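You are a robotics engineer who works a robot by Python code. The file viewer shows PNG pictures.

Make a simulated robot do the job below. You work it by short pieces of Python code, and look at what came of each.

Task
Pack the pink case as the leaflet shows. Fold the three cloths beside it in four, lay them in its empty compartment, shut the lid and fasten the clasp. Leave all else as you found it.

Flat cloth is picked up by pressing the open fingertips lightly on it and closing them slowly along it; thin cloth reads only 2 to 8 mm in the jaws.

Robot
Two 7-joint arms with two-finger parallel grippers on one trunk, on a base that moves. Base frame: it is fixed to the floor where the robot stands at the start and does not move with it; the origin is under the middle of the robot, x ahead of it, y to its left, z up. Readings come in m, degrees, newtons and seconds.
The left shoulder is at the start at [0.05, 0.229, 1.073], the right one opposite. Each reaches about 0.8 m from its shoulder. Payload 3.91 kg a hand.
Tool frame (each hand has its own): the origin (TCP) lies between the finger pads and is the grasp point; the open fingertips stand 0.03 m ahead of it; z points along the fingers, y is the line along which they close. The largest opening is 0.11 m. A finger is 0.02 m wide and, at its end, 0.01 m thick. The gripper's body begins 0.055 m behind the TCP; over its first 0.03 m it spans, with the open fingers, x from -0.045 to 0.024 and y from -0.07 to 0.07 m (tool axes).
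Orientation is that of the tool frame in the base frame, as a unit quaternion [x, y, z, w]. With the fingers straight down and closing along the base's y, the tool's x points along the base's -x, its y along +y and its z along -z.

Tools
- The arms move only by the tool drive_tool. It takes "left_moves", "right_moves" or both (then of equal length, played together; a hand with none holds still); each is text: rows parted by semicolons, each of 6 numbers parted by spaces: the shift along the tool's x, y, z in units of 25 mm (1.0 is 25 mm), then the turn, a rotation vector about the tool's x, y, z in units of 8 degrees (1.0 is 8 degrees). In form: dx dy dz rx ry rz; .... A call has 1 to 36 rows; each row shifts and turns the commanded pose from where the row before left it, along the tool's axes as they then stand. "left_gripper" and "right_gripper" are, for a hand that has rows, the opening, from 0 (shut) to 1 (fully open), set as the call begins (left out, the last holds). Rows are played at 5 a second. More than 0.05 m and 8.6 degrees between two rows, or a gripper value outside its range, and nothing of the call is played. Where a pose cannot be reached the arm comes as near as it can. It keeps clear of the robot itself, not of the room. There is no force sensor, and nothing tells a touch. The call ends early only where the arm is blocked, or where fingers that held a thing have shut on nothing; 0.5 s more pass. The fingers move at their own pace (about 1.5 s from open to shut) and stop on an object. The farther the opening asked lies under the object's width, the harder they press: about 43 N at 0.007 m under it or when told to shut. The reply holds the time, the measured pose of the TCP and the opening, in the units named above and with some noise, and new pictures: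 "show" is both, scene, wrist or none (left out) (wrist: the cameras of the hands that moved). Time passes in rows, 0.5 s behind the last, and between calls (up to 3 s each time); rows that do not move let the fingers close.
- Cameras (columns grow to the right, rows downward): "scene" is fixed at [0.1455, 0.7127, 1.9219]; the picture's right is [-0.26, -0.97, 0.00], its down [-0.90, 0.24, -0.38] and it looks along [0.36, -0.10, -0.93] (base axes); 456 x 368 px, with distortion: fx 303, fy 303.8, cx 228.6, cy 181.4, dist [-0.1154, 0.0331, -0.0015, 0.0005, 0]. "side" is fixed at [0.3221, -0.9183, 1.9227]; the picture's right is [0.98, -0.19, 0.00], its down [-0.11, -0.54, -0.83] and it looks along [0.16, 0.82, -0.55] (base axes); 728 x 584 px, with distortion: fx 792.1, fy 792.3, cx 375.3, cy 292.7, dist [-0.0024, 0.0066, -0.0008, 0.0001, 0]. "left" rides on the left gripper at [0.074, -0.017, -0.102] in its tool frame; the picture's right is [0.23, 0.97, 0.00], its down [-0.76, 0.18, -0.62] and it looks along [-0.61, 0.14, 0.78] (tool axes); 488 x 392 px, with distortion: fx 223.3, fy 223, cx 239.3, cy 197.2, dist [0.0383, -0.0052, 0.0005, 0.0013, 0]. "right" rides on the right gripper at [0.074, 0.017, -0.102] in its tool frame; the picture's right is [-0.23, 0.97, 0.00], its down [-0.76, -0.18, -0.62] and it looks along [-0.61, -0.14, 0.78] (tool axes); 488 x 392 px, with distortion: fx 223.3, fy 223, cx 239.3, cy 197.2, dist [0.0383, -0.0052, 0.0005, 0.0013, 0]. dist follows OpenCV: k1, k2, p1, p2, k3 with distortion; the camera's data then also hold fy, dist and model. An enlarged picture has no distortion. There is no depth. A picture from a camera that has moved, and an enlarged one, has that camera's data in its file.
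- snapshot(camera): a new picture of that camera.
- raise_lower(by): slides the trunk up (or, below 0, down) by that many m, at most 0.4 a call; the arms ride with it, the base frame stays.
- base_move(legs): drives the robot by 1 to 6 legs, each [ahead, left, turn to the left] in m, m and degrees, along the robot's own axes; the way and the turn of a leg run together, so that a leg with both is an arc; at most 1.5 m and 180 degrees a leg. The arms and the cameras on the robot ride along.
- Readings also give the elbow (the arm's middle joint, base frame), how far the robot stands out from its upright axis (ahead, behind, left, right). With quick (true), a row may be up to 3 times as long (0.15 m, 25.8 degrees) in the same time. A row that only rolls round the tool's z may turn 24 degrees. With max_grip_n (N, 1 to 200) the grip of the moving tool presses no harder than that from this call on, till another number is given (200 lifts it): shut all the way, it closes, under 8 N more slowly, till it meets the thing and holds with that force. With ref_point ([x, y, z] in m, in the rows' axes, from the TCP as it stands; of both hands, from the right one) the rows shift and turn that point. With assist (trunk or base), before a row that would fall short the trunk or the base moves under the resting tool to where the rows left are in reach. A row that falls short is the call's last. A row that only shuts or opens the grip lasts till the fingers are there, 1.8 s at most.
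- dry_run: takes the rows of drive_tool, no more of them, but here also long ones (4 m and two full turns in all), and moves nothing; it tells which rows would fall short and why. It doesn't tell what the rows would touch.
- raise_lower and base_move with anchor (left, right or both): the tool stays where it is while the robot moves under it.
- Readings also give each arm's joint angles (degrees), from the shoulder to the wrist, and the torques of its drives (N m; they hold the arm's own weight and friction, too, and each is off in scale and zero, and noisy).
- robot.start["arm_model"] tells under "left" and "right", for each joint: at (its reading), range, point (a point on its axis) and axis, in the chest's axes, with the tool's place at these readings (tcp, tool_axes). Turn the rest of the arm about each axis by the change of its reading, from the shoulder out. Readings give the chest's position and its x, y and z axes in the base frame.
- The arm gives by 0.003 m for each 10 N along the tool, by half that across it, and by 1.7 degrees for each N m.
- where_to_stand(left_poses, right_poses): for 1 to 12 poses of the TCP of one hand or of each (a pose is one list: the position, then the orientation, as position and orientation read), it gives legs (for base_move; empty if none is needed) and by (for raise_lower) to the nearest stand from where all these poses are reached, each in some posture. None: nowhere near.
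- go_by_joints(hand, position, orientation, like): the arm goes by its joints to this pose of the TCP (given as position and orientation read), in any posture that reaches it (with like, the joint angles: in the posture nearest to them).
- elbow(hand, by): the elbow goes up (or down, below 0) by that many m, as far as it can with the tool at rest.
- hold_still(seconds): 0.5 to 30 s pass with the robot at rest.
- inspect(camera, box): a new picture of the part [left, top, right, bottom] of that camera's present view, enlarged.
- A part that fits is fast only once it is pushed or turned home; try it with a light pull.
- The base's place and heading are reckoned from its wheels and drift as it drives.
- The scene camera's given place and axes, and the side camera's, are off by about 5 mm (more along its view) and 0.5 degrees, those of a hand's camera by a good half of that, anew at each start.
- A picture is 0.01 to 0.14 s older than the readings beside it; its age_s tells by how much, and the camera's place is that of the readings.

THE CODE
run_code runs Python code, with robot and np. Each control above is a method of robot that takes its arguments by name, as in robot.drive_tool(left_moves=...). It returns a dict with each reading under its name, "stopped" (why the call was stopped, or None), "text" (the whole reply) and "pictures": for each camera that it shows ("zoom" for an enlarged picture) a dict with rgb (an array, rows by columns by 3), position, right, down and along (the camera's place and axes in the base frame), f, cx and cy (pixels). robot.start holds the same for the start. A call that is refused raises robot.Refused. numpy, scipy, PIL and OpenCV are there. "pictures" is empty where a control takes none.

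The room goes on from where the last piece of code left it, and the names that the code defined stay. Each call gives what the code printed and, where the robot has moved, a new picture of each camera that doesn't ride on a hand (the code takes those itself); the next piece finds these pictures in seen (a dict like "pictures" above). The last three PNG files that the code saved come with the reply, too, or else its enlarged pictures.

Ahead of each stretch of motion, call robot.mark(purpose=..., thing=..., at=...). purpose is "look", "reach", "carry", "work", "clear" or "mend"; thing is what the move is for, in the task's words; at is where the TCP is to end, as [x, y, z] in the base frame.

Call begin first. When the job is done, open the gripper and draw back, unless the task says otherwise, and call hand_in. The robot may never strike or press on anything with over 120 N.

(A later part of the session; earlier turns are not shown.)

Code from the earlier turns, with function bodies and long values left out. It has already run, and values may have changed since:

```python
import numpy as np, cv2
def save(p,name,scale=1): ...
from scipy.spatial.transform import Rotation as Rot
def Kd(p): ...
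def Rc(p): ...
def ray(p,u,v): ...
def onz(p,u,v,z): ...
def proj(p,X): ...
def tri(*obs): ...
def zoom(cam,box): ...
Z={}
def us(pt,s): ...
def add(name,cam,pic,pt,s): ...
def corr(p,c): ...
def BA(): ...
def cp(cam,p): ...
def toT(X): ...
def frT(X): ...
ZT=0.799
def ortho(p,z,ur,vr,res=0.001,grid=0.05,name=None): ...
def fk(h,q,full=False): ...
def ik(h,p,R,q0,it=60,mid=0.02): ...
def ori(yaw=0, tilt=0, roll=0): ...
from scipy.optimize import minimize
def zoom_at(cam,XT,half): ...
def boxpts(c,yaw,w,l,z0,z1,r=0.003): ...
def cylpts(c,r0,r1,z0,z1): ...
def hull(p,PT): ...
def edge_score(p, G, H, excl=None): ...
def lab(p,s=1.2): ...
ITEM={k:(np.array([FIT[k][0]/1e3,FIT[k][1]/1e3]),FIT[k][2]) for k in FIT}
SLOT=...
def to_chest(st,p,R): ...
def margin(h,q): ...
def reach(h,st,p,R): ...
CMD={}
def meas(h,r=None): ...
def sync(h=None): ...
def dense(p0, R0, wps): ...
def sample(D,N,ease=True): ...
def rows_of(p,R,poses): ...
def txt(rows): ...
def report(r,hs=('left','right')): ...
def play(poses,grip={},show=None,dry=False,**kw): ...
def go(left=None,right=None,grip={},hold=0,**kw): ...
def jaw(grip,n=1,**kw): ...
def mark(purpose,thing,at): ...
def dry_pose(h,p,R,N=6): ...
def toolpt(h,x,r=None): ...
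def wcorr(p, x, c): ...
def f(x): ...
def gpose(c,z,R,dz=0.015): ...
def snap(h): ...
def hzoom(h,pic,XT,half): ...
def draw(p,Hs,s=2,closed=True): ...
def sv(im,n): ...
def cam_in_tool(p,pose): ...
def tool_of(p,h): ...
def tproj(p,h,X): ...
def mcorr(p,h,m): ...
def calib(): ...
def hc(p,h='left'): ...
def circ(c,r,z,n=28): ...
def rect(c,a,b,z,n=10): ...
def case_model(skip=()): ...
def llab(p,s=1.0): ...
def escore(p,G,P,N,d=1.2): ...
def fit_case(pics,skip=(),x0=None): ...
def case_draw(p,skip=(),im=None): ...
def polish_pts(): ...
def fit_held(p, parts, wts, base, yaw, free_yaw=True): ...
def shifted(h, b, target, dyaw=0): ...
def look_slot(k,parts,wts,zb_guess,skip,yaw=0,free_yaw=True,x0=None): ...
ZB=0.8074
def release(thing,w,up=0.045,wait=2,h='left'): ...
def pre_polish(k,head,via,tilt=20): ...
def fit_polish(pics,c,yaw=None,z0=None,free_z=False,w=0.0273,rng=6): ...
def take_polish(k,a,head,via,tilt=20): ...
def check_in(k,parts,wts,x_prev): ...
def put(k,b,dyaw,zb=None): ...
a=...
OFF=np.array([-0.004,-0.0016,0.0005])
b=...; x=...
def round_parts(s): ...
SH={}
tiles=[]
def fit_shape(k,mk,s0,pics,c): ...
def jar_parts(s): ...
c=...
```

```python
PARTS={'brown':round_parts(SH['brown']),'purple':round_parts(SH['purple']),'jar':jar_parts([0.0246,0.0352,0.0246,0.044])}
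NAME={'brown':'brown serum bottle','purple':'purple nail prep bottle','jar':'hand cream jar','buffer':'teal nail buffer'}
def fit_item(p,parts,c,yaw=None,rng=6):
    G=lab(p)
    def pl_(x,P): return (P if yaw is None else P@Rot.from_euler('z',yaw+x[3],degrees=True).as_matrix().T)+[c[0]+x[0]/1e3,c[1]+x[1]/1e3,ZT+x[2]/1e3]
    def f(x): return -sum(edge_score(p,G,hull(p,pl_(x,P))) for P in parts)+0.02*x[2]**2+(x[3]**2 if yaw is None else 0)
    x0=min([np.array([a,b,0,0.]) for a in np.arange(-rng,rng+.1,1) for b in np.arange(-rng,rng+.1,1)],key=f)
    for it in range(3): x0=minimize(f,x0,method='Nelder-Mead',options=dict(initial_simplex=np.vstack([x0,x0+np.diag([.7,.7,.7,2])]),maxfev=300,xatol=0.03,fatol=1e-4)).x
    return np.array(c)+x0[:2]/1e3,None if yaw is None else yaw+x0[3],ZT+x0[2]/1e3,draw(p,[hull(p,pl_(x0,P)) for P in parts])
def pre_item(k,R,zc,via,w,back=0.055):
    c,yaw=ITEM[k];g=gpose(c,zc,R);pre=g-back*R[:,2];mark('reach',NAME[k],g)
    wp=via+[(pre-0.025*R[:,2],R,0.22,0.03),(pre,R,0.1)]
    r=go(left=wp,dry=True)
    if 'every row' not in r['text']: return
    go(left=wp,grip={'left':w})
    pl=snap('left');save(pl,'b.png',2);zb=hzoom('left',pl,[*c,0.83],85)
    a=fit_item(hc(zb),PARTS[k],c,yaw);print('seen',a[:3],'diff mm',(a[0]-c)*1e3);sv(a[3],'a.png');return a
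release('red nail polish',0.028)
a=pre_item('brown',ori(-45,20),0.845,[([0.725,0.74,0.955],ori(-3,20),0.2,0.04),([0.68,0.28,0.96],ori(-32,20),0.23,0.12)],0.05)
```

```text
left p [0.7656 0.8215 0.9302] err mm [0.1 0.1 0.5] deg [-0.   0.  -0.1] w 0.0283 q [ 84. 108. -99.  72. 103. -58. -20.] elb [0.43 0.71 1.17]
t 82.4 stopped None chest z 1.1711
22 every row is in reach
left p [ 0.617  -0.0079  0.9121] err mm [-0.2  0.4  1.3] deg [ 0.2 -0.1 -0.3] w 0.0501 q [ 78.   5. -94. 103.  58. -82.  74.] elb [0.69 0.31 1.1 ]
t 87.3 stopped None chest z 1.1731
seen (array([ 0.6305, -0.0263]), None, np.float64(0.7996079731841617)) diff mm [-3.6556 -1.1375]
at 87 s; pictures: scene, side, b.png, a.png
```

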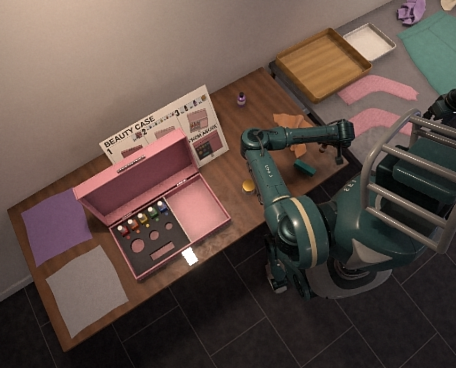

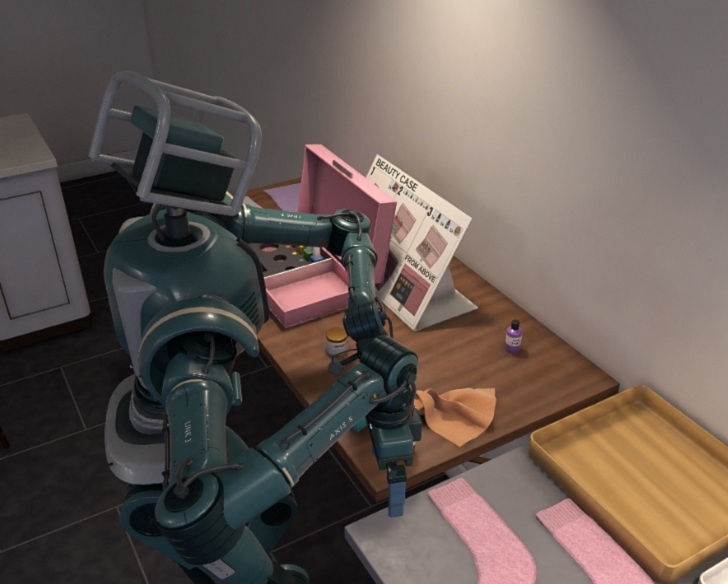

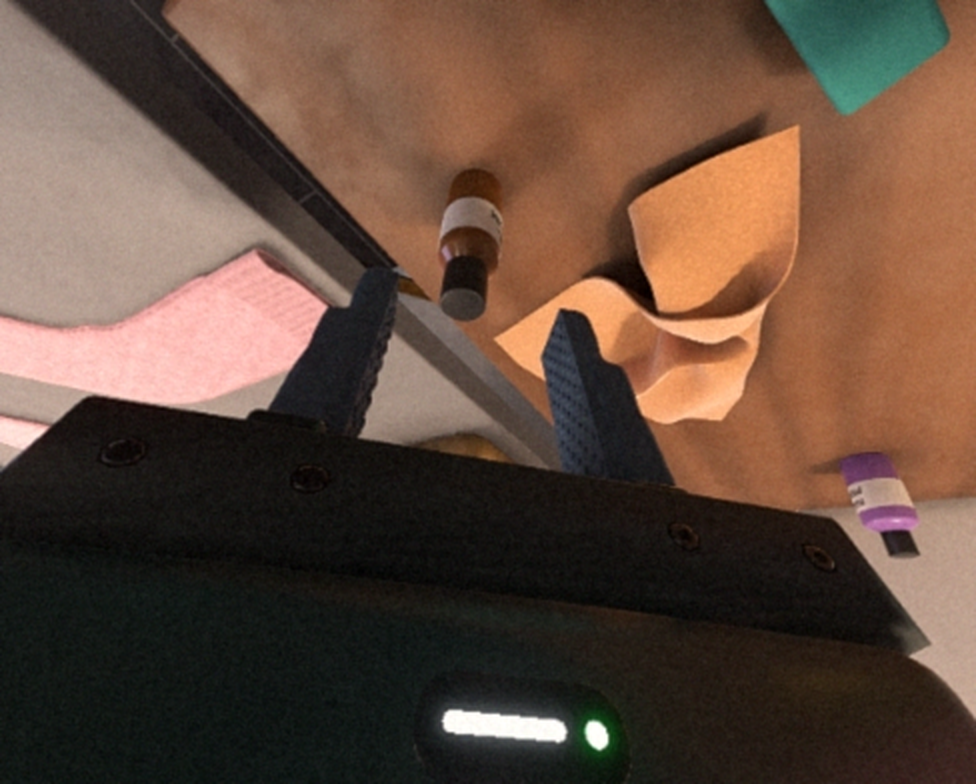

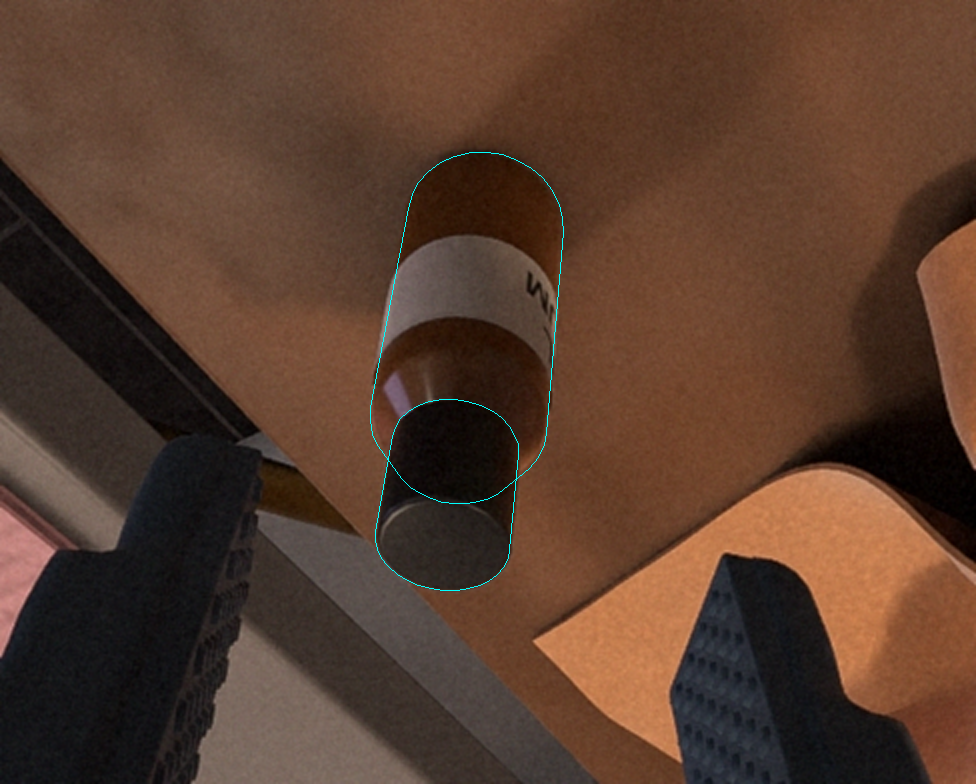

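```python
DONE=['blue','green','yellow','orange','red']
def take_item(k,a,R,Rp,zc,via,wmin,force=12,lift=0.075,hov=0.034):
    c=a[0];g=gpose(c,zc,R);mark('reach',NAME[k],g)
    go(left=[(g-0.03*R[:,2],R,0.08,0.01),(g,R,0.06)])
    r=jaw({'left':0},max_grip_n=force)
    if not wmin<r['left_grip_width']<wmin+0.006: print('bad grip');return False
    end=gpose(SLOT[k],zc+ZB-ZT,Rp)-OFF;hv=end+[0,0,hov]
    mark('carry',NAME[k],end)
    wp=[(g+[0,0,lift],R,0.13,0.035)]+via+[(hv+[-0.004,-0.01,lift-hov],Rp,0.22,0.03),(hv,Rp,0.09)]
    r=go(left=wp,dry=True)
    if 'every row' not in r['text']: return False
    go(left=wp);return True
def look_hole(k,zg,yaw=0,free_yaw=False):
    za=hc(zoom('left',[130,40,370,232]));zs=[za,hc(zoom('left',[270,60,488,234])),hc(zoom('left',[0,20,218,194]))]
    x,c0=fit_case(zs,skip=DONE+[k]);zs=[wcorr(z,x,c0) for z in zs]
    b,yw,sw,im=fit_held(zs[0],PARTS[k],[1]*len(PARTS[k]),np.r_[SLOT[k],zg],yaw,free_yaw)
    print('true-told',(x[:3]*1e3).round(1),np.degrees(x[3:]).round(2),'bottom',b,'yaw',round(yw,1),'swing',round(sw,1),'to slot mm',((np.array(SLOT[k])-b[:2])*1e3).round(1))
    sv(case_draw(zs[0],DONE,im=im),'a.png');sv(case_draw(zs[1],DONE),'b.png');sv(case_draw(zs[2],DONE),'c.png')
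    return x,b,yw,sw
OFF=np.array([-0.0045,0,0.002])
if take_item('brown',a,ori(-45,20),ori(0,20),0.845,[([0.68,0.25,0.945],ori(-30,20),0.23,0.12)],0.0205):
    x,b,yw,sw=look_hole('brown',0.841)
```

```text
left p [ 0.626  -0.0232  0.8599] err mm [-0.9 -0.6  0.8] deg [ 0.2 -0.1 -0.3] w 0.0501 q [ 72.   3. -97.  95.  53. -77.  71.] elb [0.68 0.3  1.08]
t 88.9 stopped None chest z 1.1731
left p [ 0.6264 -0.0224  0.8596] err mm [-0.5  0.3  0.5] deg [ 0.2 -0.1 -0.3] w 0.0237 q [ 72.   3. -97.  95.  53. -77.  71.] elb [0.68 0.3  1.08]
t 91.1 stopped None chest z 1.1731
22 every row is in reach
left p [0.7048 0.671  0.8996] err mm [1.2 0.2 0.1] deg [-0.1  0.1 -0.2] w 0.0237 q [  78.  120. -102.  113.   81.  -47.   15.] elb [0.37 0.71 1.2 ]
t 96.1 stopped None chest z 1.1723
true-told [-2.4 -0.1 -0.3] [-0.36  0.7   0.65] bottom [0.7076 0.6706 0.8392] yaw 0.0 swing -0.6 to slot mm [-3.3  0.2]
at 96 s; pictures: scene, side, a.png, b.png, c.png
```

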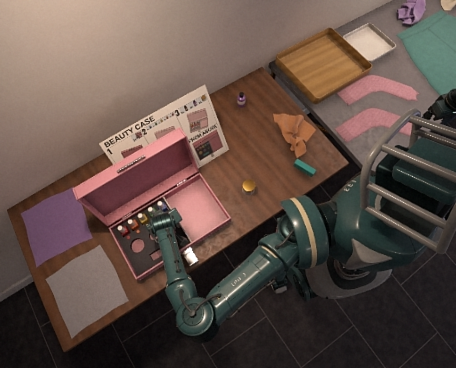

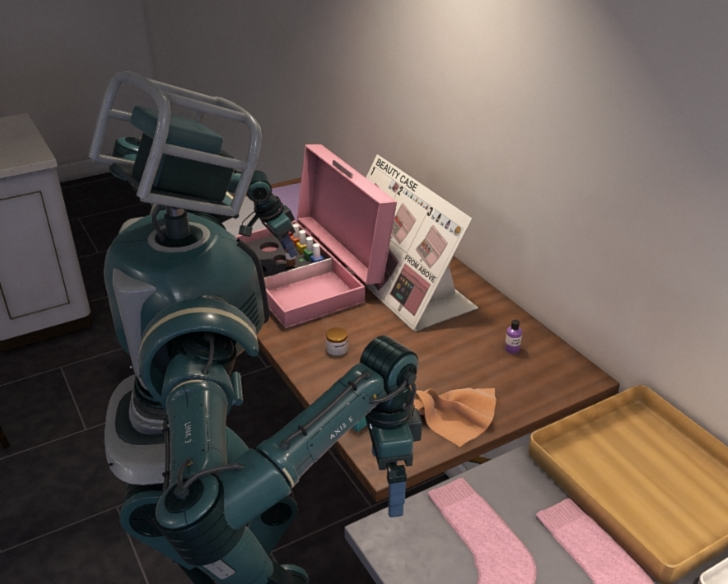

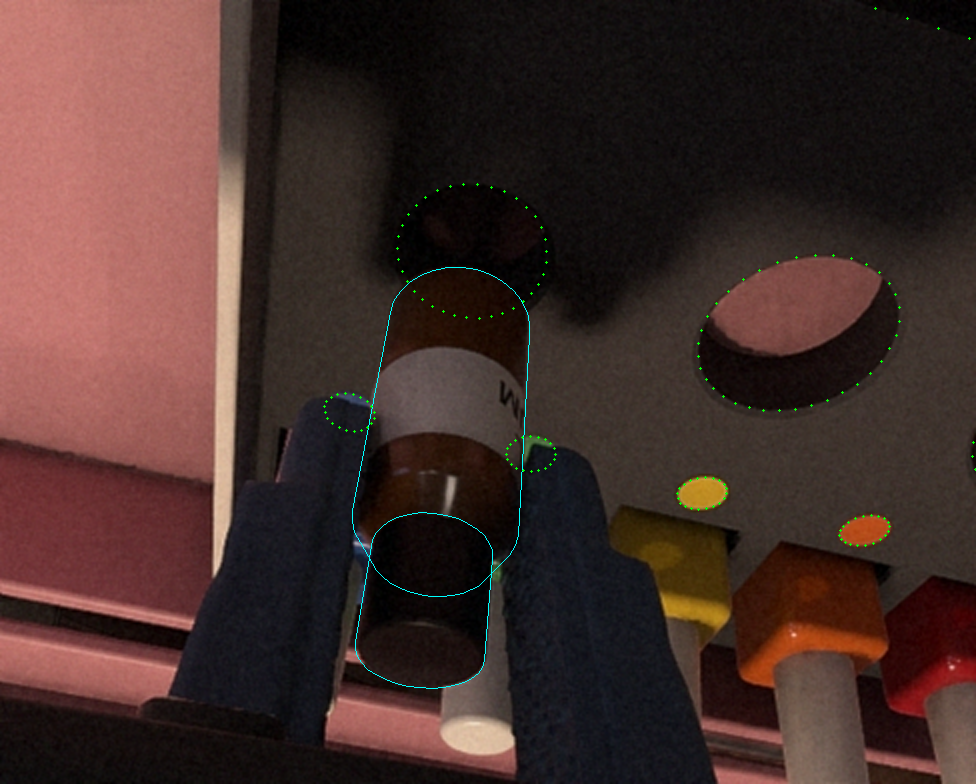

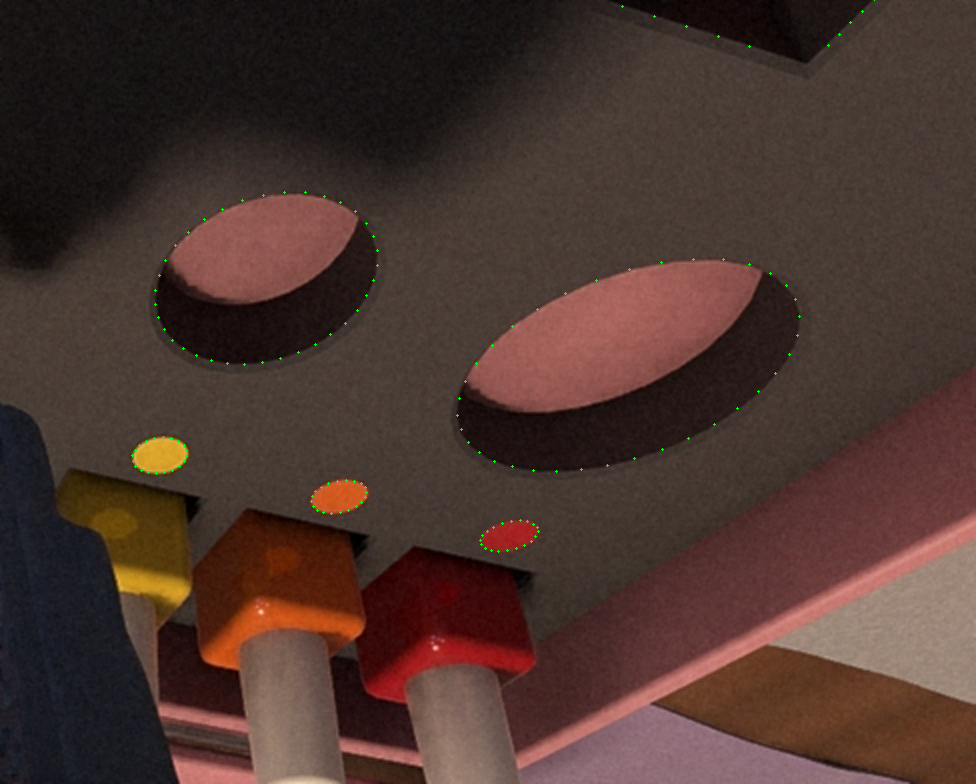

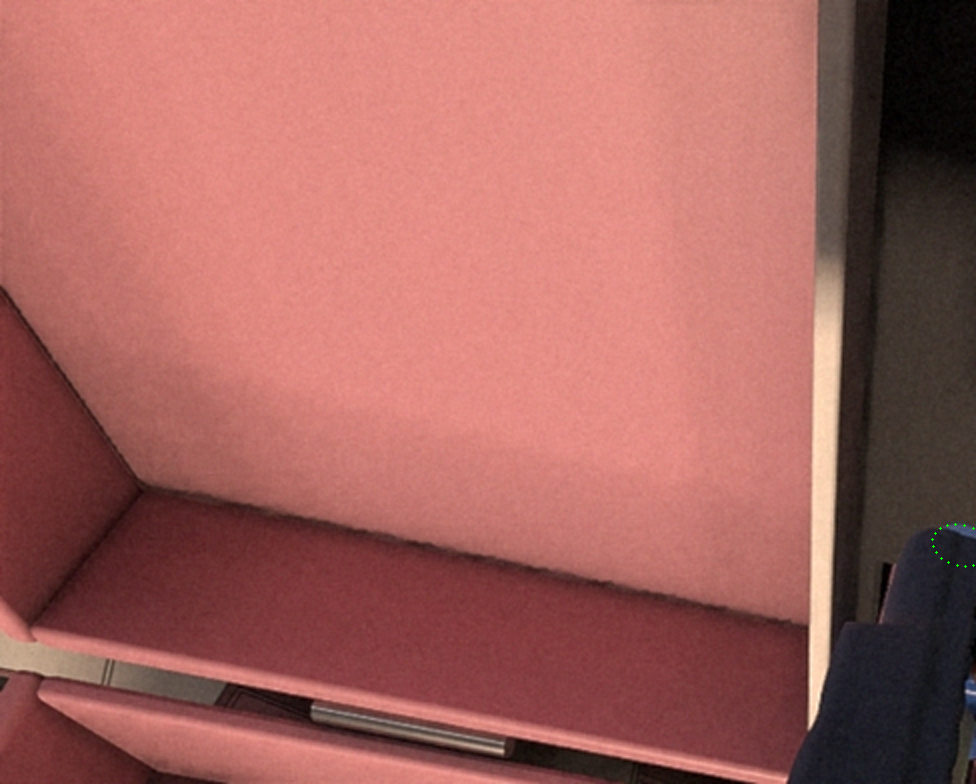

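```python
def check_hole(k,x_prev,yaw=0):
    za=hc(zoom('left',[130,40,370,232]));za=wcorr(za,x_prev,tool_of(za,'left')[0])
    b,yw,sw,im=fit_held(za,PARTS[k],[1]*len(PARTS[k]),np.r_[SLOT[k],ZB],yaw,k=='buffer');print('in?',b,round(yw,1),round(sw,1),((np.array(SLOT[k])-b[:2])*1e3).round(1));sv(im,'c.png')
    e=meas('left')[0]-CMD['left'][0];return abs(b[2]-ZB)<0.0035 and abs(sw)<3 and e[2]<0.003
put('brown',b-[0.0004,0,0],0)
print(check_hole('brown',x))
```

```text
left p [0.7013 0.6715 0.8684] err mm [0.8 0.5 0.5] deg [-0.1  0.1 -0.2] w 0.0237 q [  77.  117. -107.  111.   79.  -41.   17.] elb [0.38 0.71 1.2 ]
t 97.5 stopped None chest z 1.1723
in? [0.7046 0.6713 0.8079] 0.0 -0.7 [-0.3 -0.5]
True
at 97 s; pictures: scene, side, c.png
```

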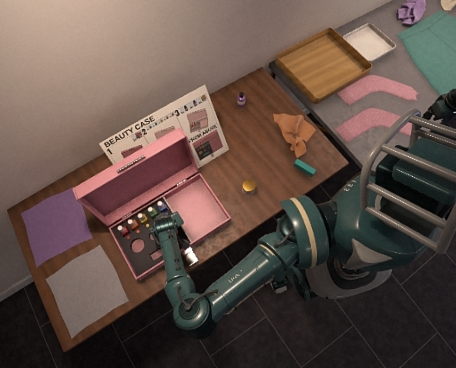

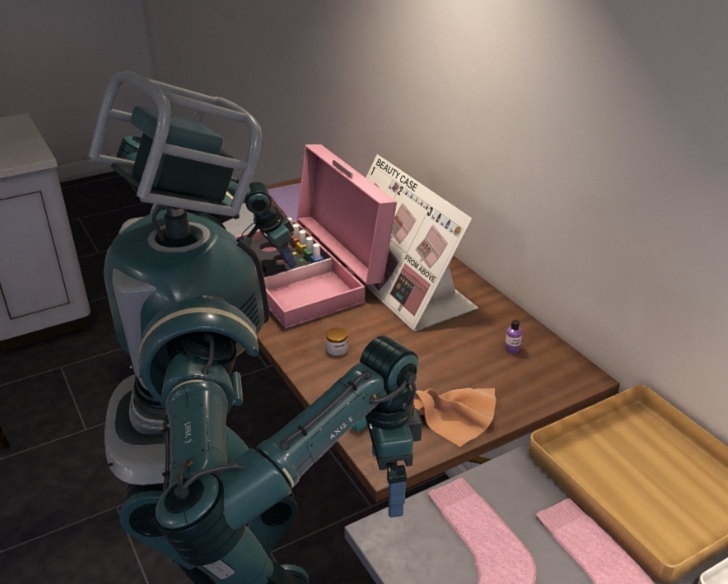

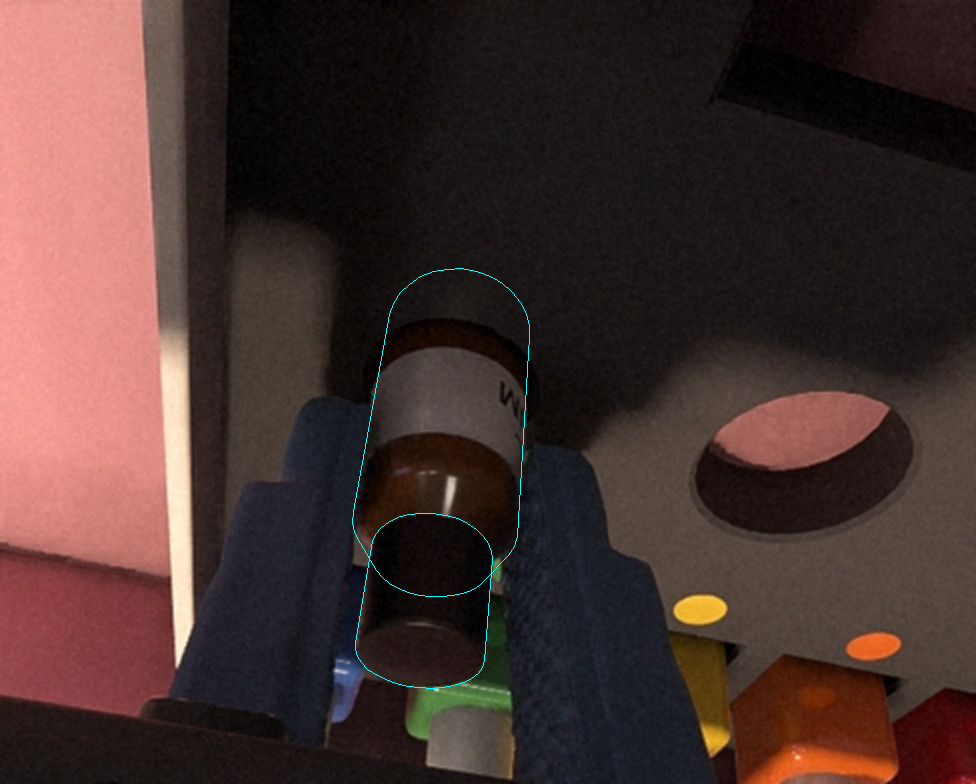

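```python
DONE.append('brown')
release(NAME['brown'],0.034,up=0.062)
a=pre_item('purple',ori(-25,35),0.843,[([0.70,0.60,0.95],ori(-3,22),0.2,0.04),([0.77,0.28,0.95],ori(-18,30),0.23,0.1)],0.06,back=0.06)
```

```text
left p [0.6901 0.6708 0.9288] err mm [ 0.2 -0.2  0.8] deg [-0.   0.2 -0.1] w 0.0338 q [ 77. 124. -97. 117.  84. -52.  13.] elb [0.34 0.71 1.21]
t 99.1 stopped None chest z 1.1714
17 every row is in reach
left p [0.9748 0.1454 0.9062] err mm [-0.5 -0.7  1.8] deg [-0.2  0.2  0. ] w 0.0598 q [ 78.  28. -90.  67.  59. -53.  43.] elb [0.71 0.43 1.11]
t 103.0 stopped None chest z 1.1717
seen (array([1.0128, 0.1254]), None, np.float64(0.7970854328236954)) diff mm [-1.41   -2.5072]
at 103 s; pictures: scene, side, b.png, a.png
```

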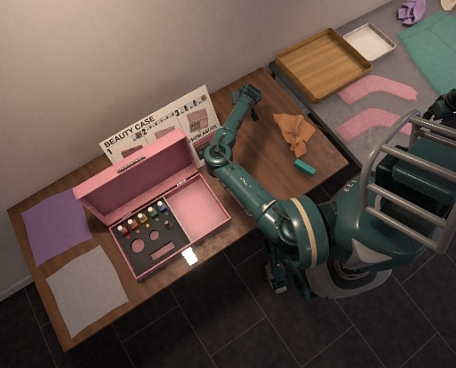

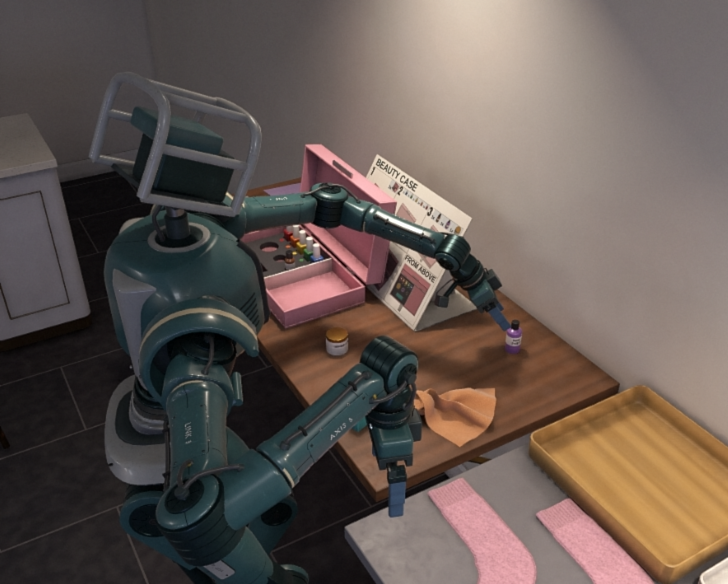

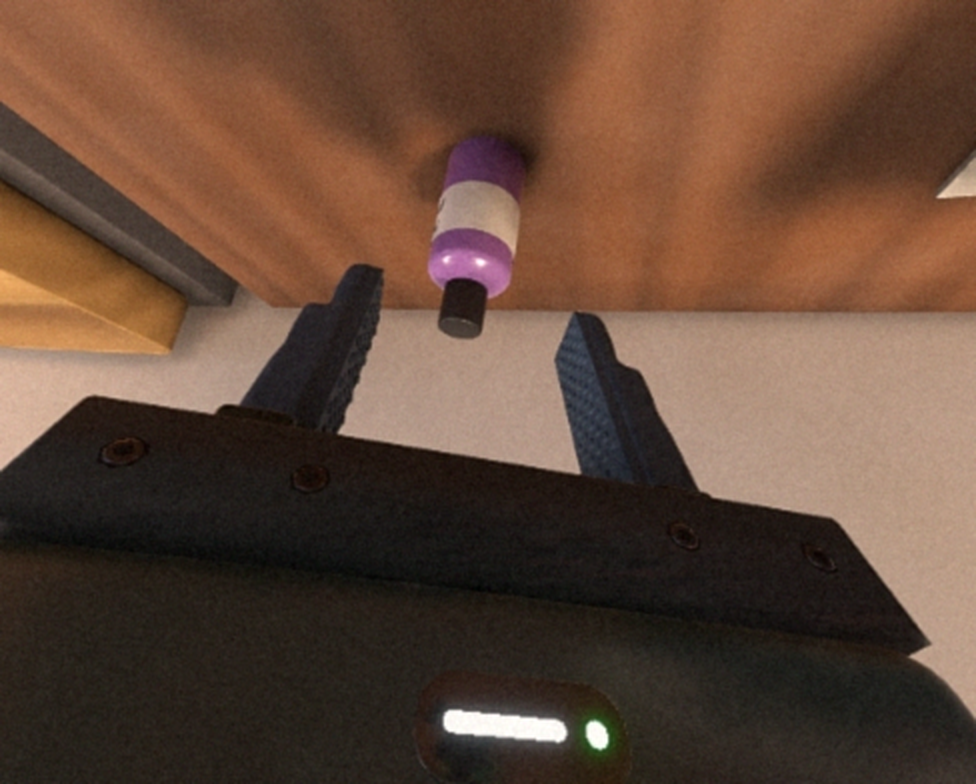

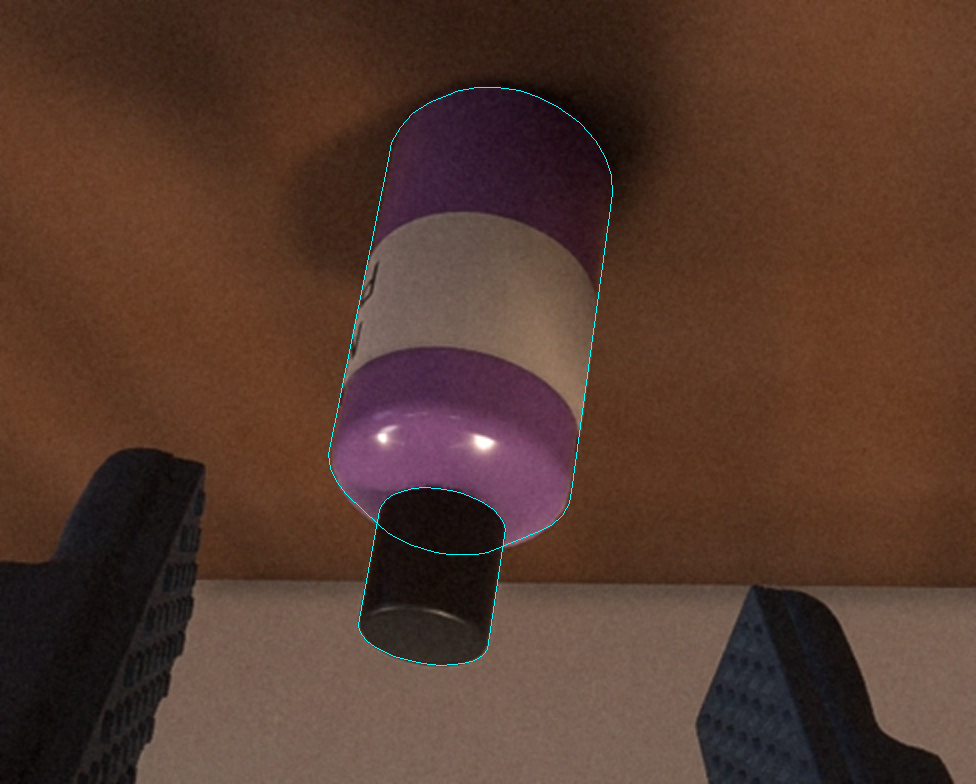

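```python
OFF=np.array([-0.002,-0.0008,0.0])
if take_item('purple',a,ori(-25,35),ori(0,35),0.842,[([0.76,0.29,0.95],ori(-18,35),0.23,0.1),([0.69,0.58,0.96],ori(-4,35),0.23,0.06)],0.030,force=10,lift=0.1):
    x,b,yw,sw=look_hole('purple',0.841)
```

```text
left p [1.0045 0.1286 0.8561] err mm [-0.5 -0.5  1.8] deg [-0.1  0.1  0.1] w 0.0598 q [ 73.  18. -89.  47.  62. -45.  34.] elb [0.7  0.38 1.09]
t 104.6 stopped None chest z 1.1717
left p [1.0045 0.1287 0.856 ] err mm [-0.5 -0.4  1.7] deg [-0.1  0.1  0.1] w 0.0327 q [ 73.  18. -89.  47.  62. -45.  34.] elb [0.7  0.38 1.08]
t 106.7 stopped None chest z 1.1717
24 every row is in reach
left p [0.698  0.736  0.8966] err mm [ 0.3  0.6 -0.1] deg [-0.1 -0.  -0.1] w 0.0327 q [  73.  126. -108.  106.   96.  -22.   -7.] elb [0.34 0.7  1.21]
t 111.9 stopped None chest z 1.1721
true-told [-2.1 -0.7 -0.2] [-0.24  0.3   0.71] bottom [0.7002 0.7338 0.841 ] yaw -0.0 swing -1.0 to slot mm [4.1 0.8]
at 112 s; pictures: scene, side, a.png, b.png, c.png
```

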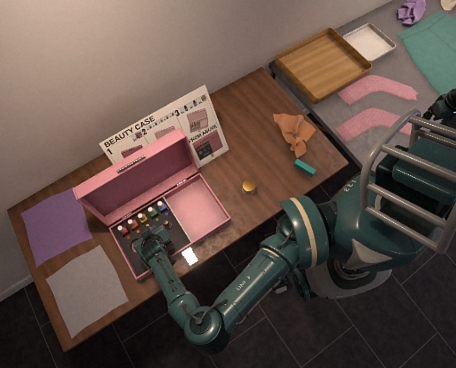

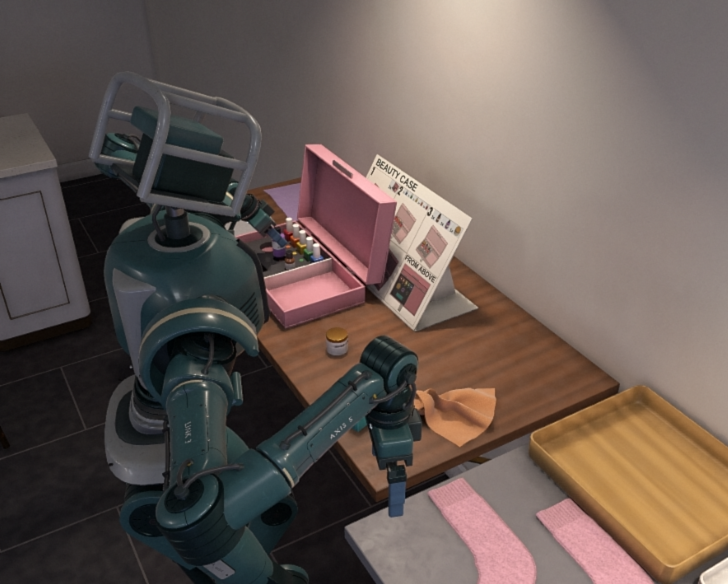

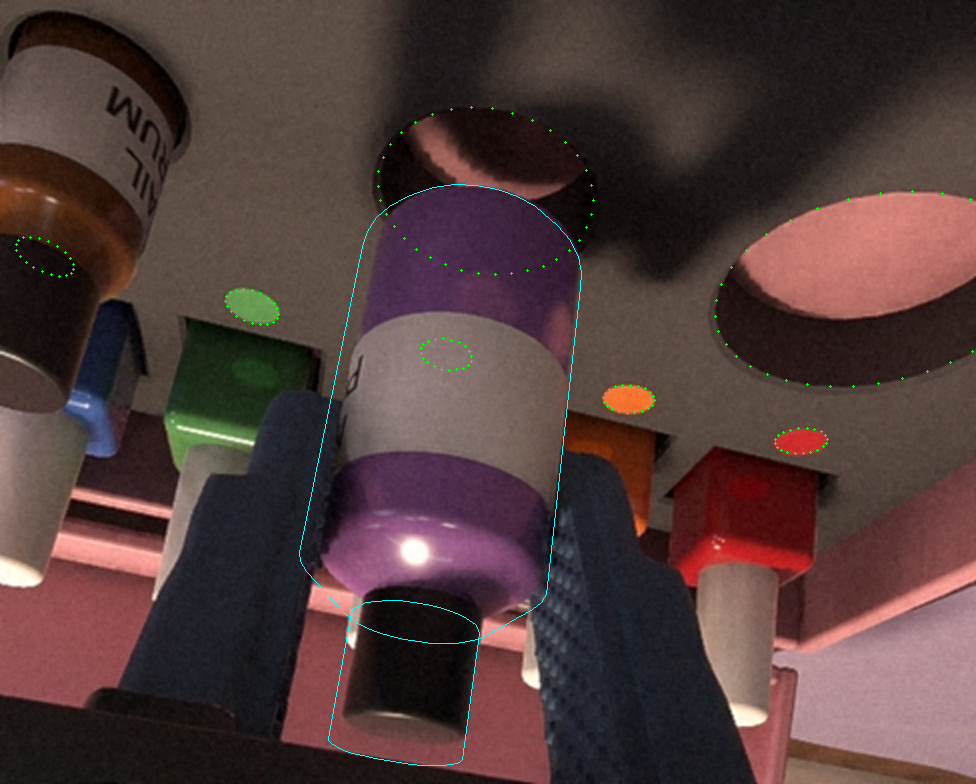

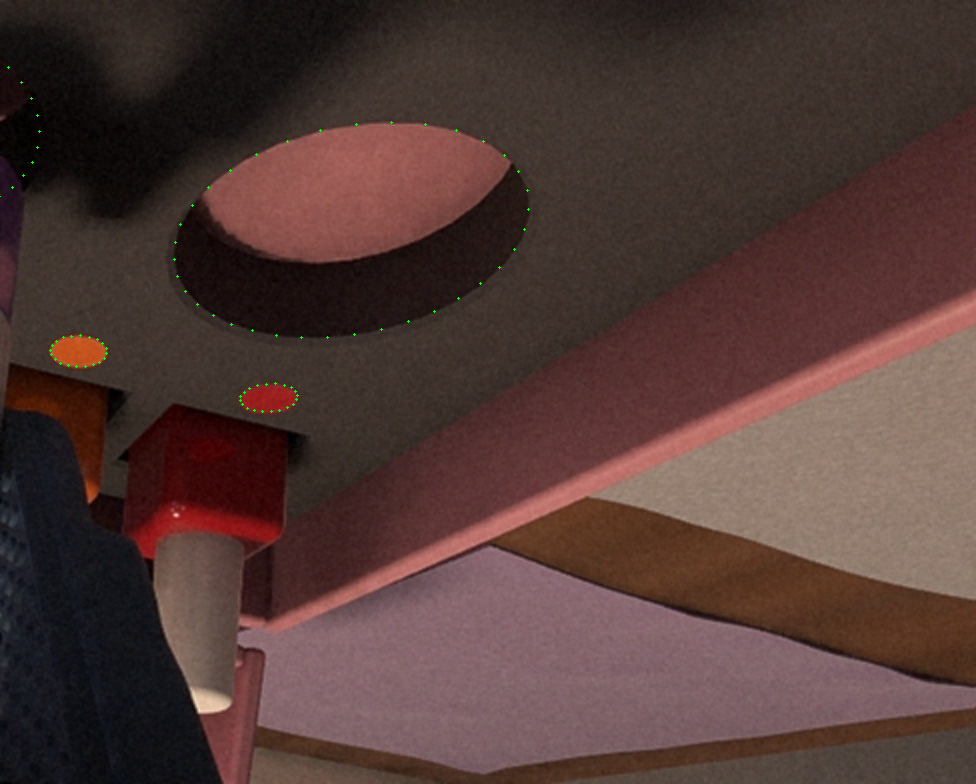

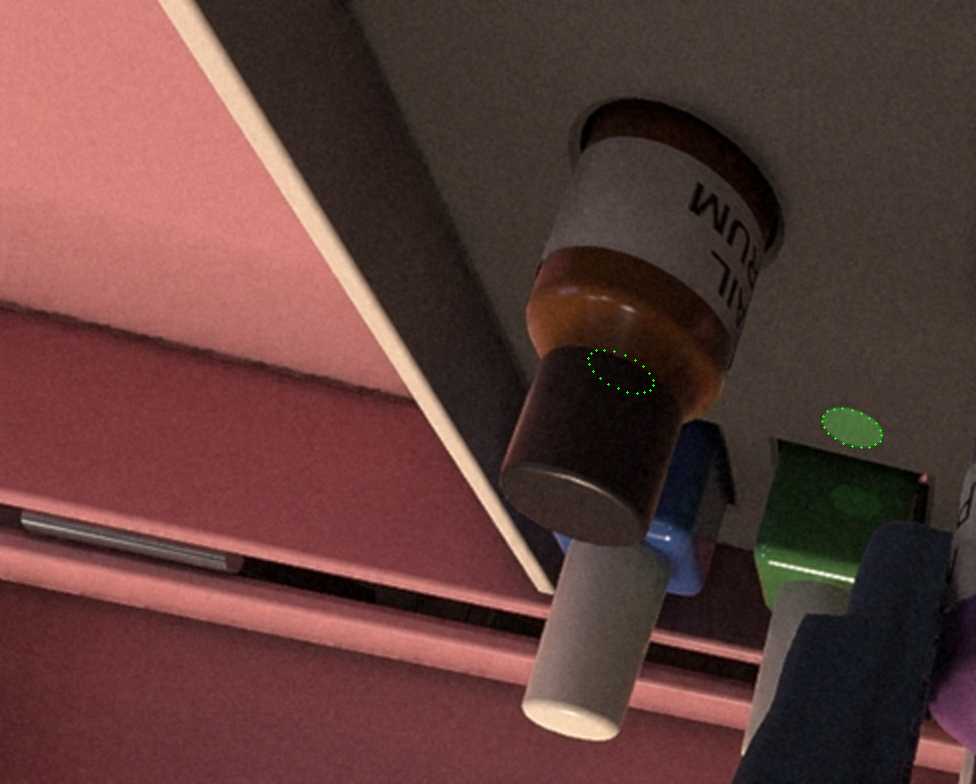

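```python
def fit_held(p,parts,wts,base,yaw,free_yaw=True):
    G=lab(p);t,R=tool_of(p,'left');ay=R[:,1]
    def place(x,P): return np.array(base)+x[:3]/1e3+P@(Rot.from_rotvec(ay*np.radians(x[4]))*Rot.from_euler('z',yaw+x[3],degrees=True)).as_matrix().T
    def f(x): return -sum(w*edge_score(p,G,hull(p,place(x,P))) for P,w in zip(parts,wts))+0.01*x[4]**2+0.005*x[2]**2+(0 if free_yaw else x[3]**2)
    C=sorted([np.array([a,b,z,0,0.]) for a in np.arange(-4,4.1,1) for b in np.arange(-3,3.1,1) for z in np.arange(-4,2.1,1)],key=f)[:3];res=[]
    for x0 in C:
        for it in range(2): x0=minimize(f,x0,method='Nelder-Mead',options=dict(initial_simplex=np.vstack([x0,x0+np.diag([.5,.5,.5,2,1.])]),maxfev=250,xatol=0.02,fatol=1e-4)).x
        res.append(x0)
    x0=min(res,key=f)
    return np.array(base)+x0[:3]/1e3,yaw+x0[3],x0[4],draw(p,[hull(p,place(x0,P)) for P in parts])
x,b,yw,sw=look_hole('purple',0.8385)
import os;os.remove('b.png');os.remove('c.png')
```

```text
true-told [-2.  -0.7 -0.2] [-0.3   0.36  0.71] bottom [0.7048 0.7354 0.8363] yaw -0.0 swing 0.9 to slot mm [-0.5 -0.8]
at 112 s; pictures: a.png
```

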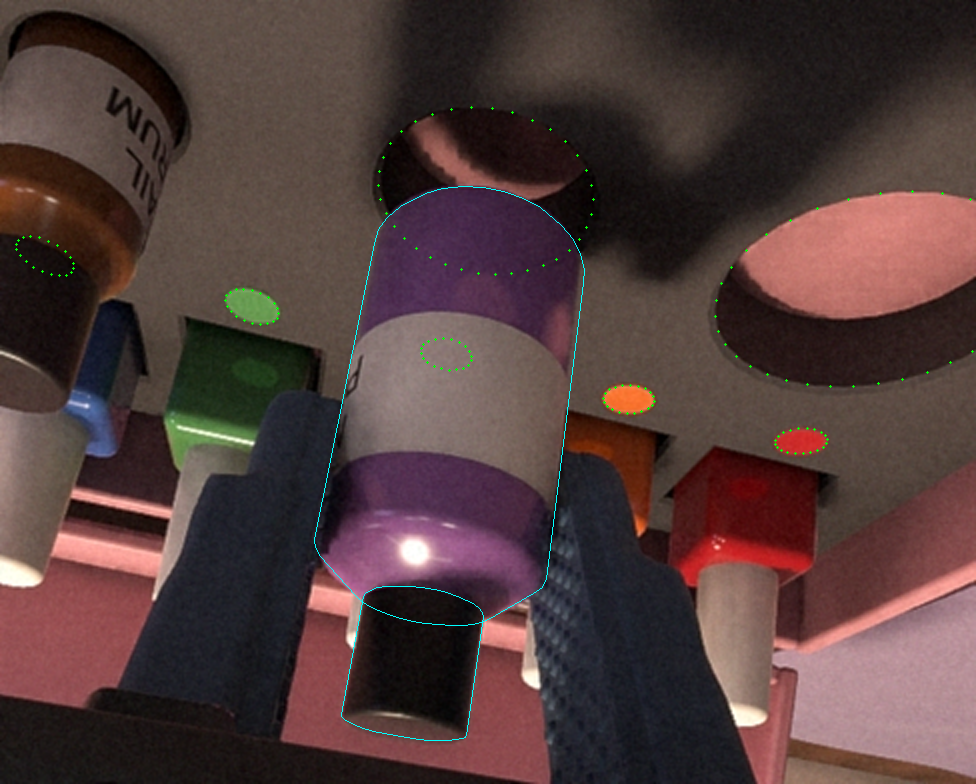

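```python
put('purple',b+[-0.0003,0,0.0004],0)
if check_hole('purple',x):
    DONE.append('purple')
    release(NAME['purple'],0.043,up=0.072)
    a=pre_item('jar',ori(-20,10),0.841,[([0.675,0.64,0.955],ori(-3,30),0.2,0.04)],0.075,back=0.05)
```

```text
left p [0.6974 0.7354 0.8679] err mm [0.2 0.9 0.3] deg [-0.1  0.1 -0.1] w 0.0327 q [  73.  122. -113.  104.   95.  -17.   -6.] elb [0.35 0.71 1.21]
t 113.2 stopped None chest z 1.1721
in? [0.708  0.7351 0.8074] -0.0 -1.3 [-3.7 -0.5]
left p [0.6771 0.7348 0.9335] err mm [0.5 0.2 0.4] deg [-0.1  0.1 -0. ] w 0.0426 q [  71.  132. -102.  111.  100.  -27.  -10.] elb [0.31 0.69 1.23]
t 115.0 stopped None chest z 1.1721
12 left hand would fall short: row 7, 8, 9 (row 7: joint 4 at its end (1 is at the shoulder); short by 0.022 m and 2.0 degrees; another posture of the arm reaches the last pose; with assist the robot looks for a place from which the rows are in reach)
at 115 s; pictures: scene, side, c.png
```

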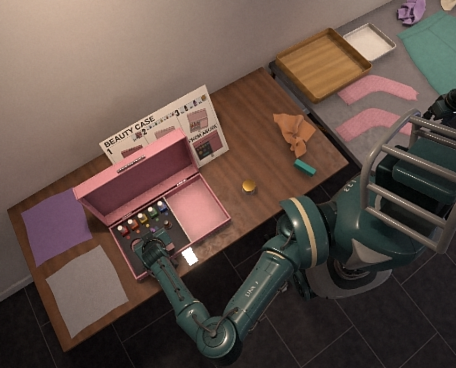

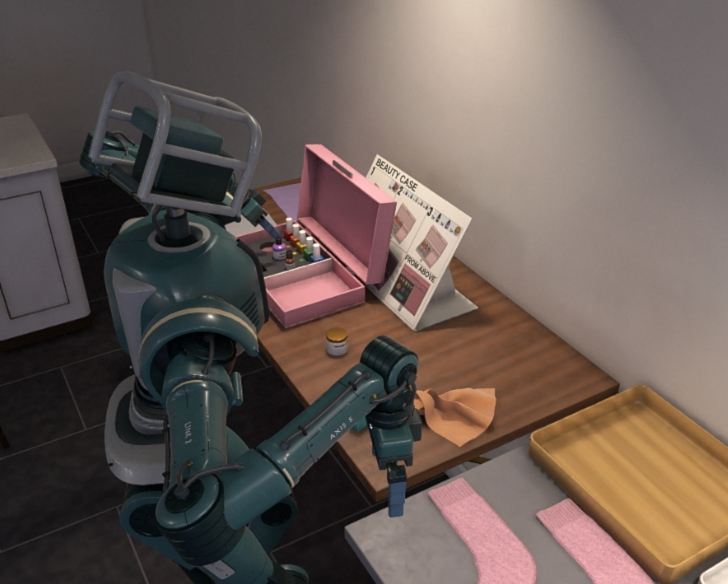

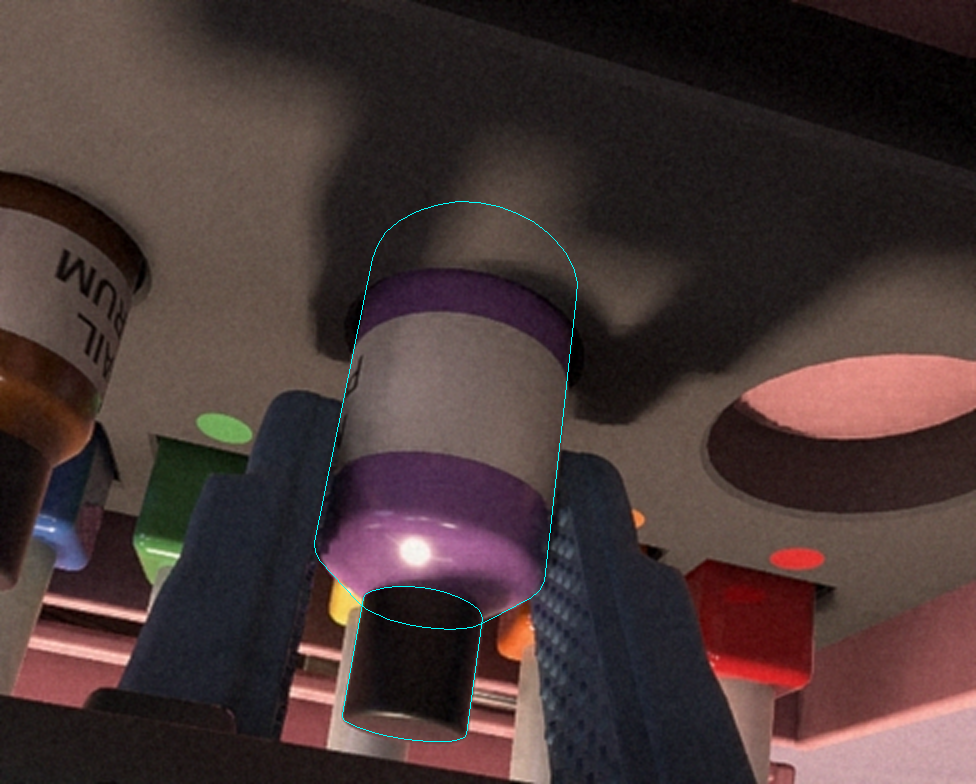

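```python
a=pre_item('jar',ori(-20,0),0.842,[([0.705,0.60,0.955],ori(-5,12),0.2,0.06)],0.075,back=0.05)
```

```text
12 every row is in reach
left p [0.6642 0.3334 0.9078] err mm [-0.6 -0.3  0.8] deg [-0.1 -0.2 -0. ] w 0.0745 q [ 55.  67. -69. 133.  73. -90.  62.] elb [0.6  0.63 1.1 ]
t 117.9 stopped None chest z 1.1726
seen (array([0.6666, 0.3318]), None, np.float64(0.7995934032628108)) diff mm [ 1.7543 -1.9285]
at 118 s; pictures: scene, side, b.png, a.png
```

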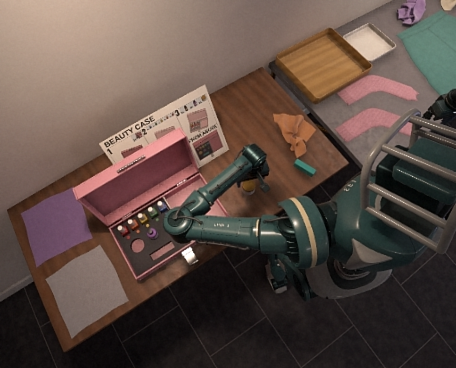

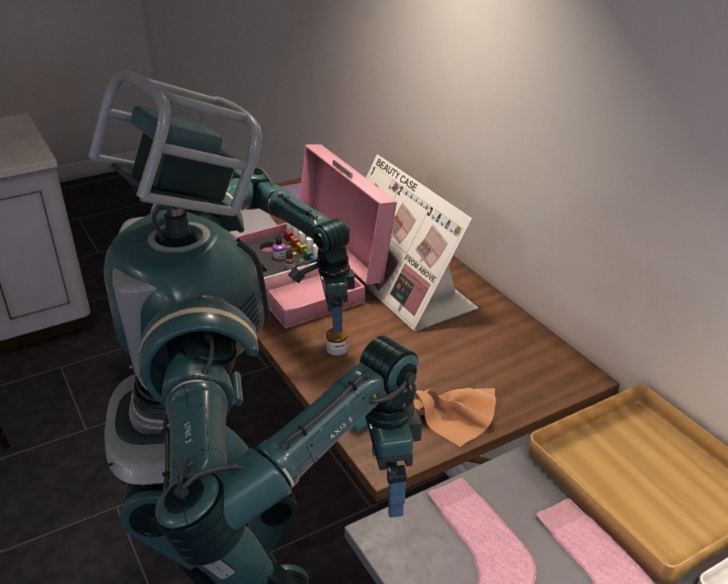

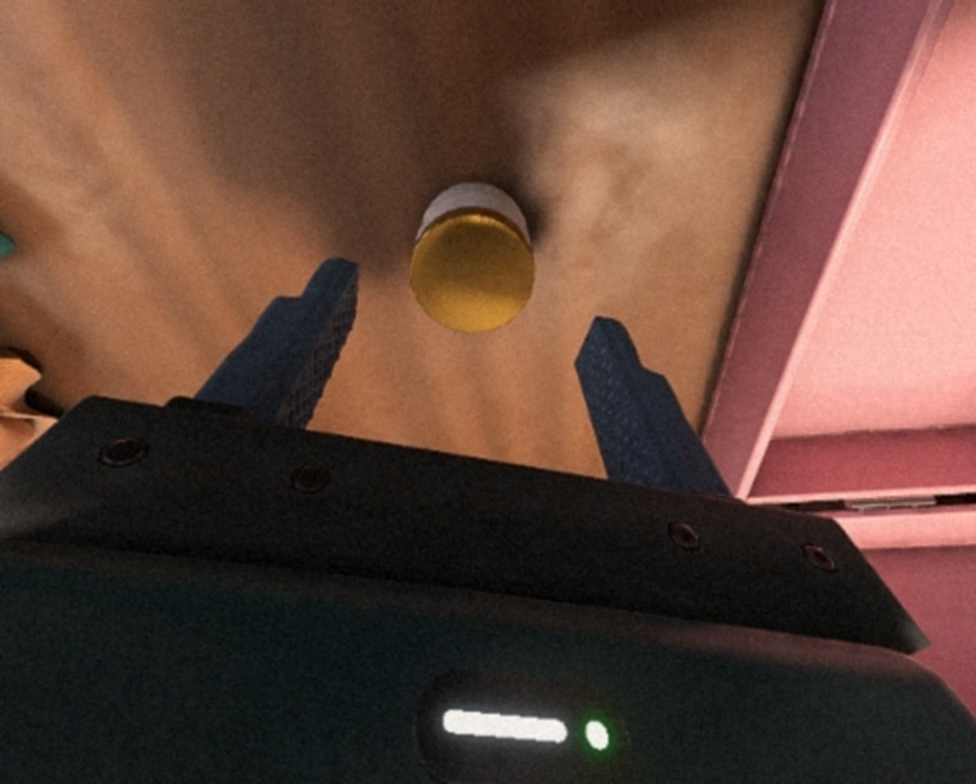

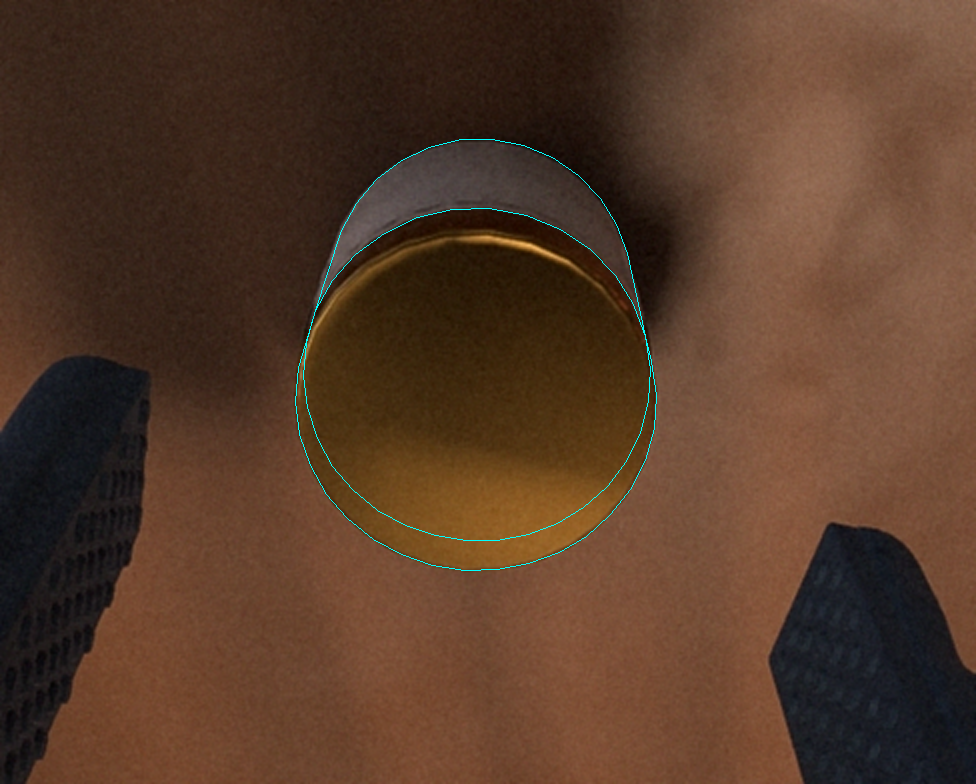

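```python
OFF=np.array([-0.003,-0.0015,0.0])
if take_item('jar',a,ori(-20,0),ori(0,0),0.841,[([0.69,0.58,0.962],ori(-8,0),0.23,0.06)],0.045,force=15,lift=0.105):
    x,b,yw,sw=look_hole('jar',0.84)
```

```text
left p [0.6665 0.332  0.8563] err mm [-0.1  0.2  0.3] deg [-0.1 -0.2 -0.2] w 0.0745 q [ 49.  65. -72. 129.  65. -85.  61.] elb [0.6  0.62 1.08]
t 119.2 stopped None chest z 1.1726
left p [0.6662 0.3319 0.8571] err mm [-0.4  0.1  1.1] deg [-0.1 -0.2 -0.2] w 0.049 q [ 50.  65. -72. 129.  65. -85.  61.] elb [0.6  0.62 1.08]
t 121.9 stopped None chest z 1.1726
19 every row is in reach
left p [0.7085 0.8071 0.8982] err mm [ 1.2  0.6 -0.2] deg [-0.2  0.  -0.4] w 0.049 q [ 58. 106. -88.  73. 108. -66. -18.] elb [0.45 0.71 1.21]
t 126.1 stopped None chest z 1.1717
true-told [-3.5 -2.6 -0.2] [-0.44  0.15  0.88] bottom [0.7045 0.8043 0.8405] yaw -0.0 swing 0.2 to slot mm [-0.2  0.7]
at 126 s; pictures: scene, side, a.png, b.png, c.png
```

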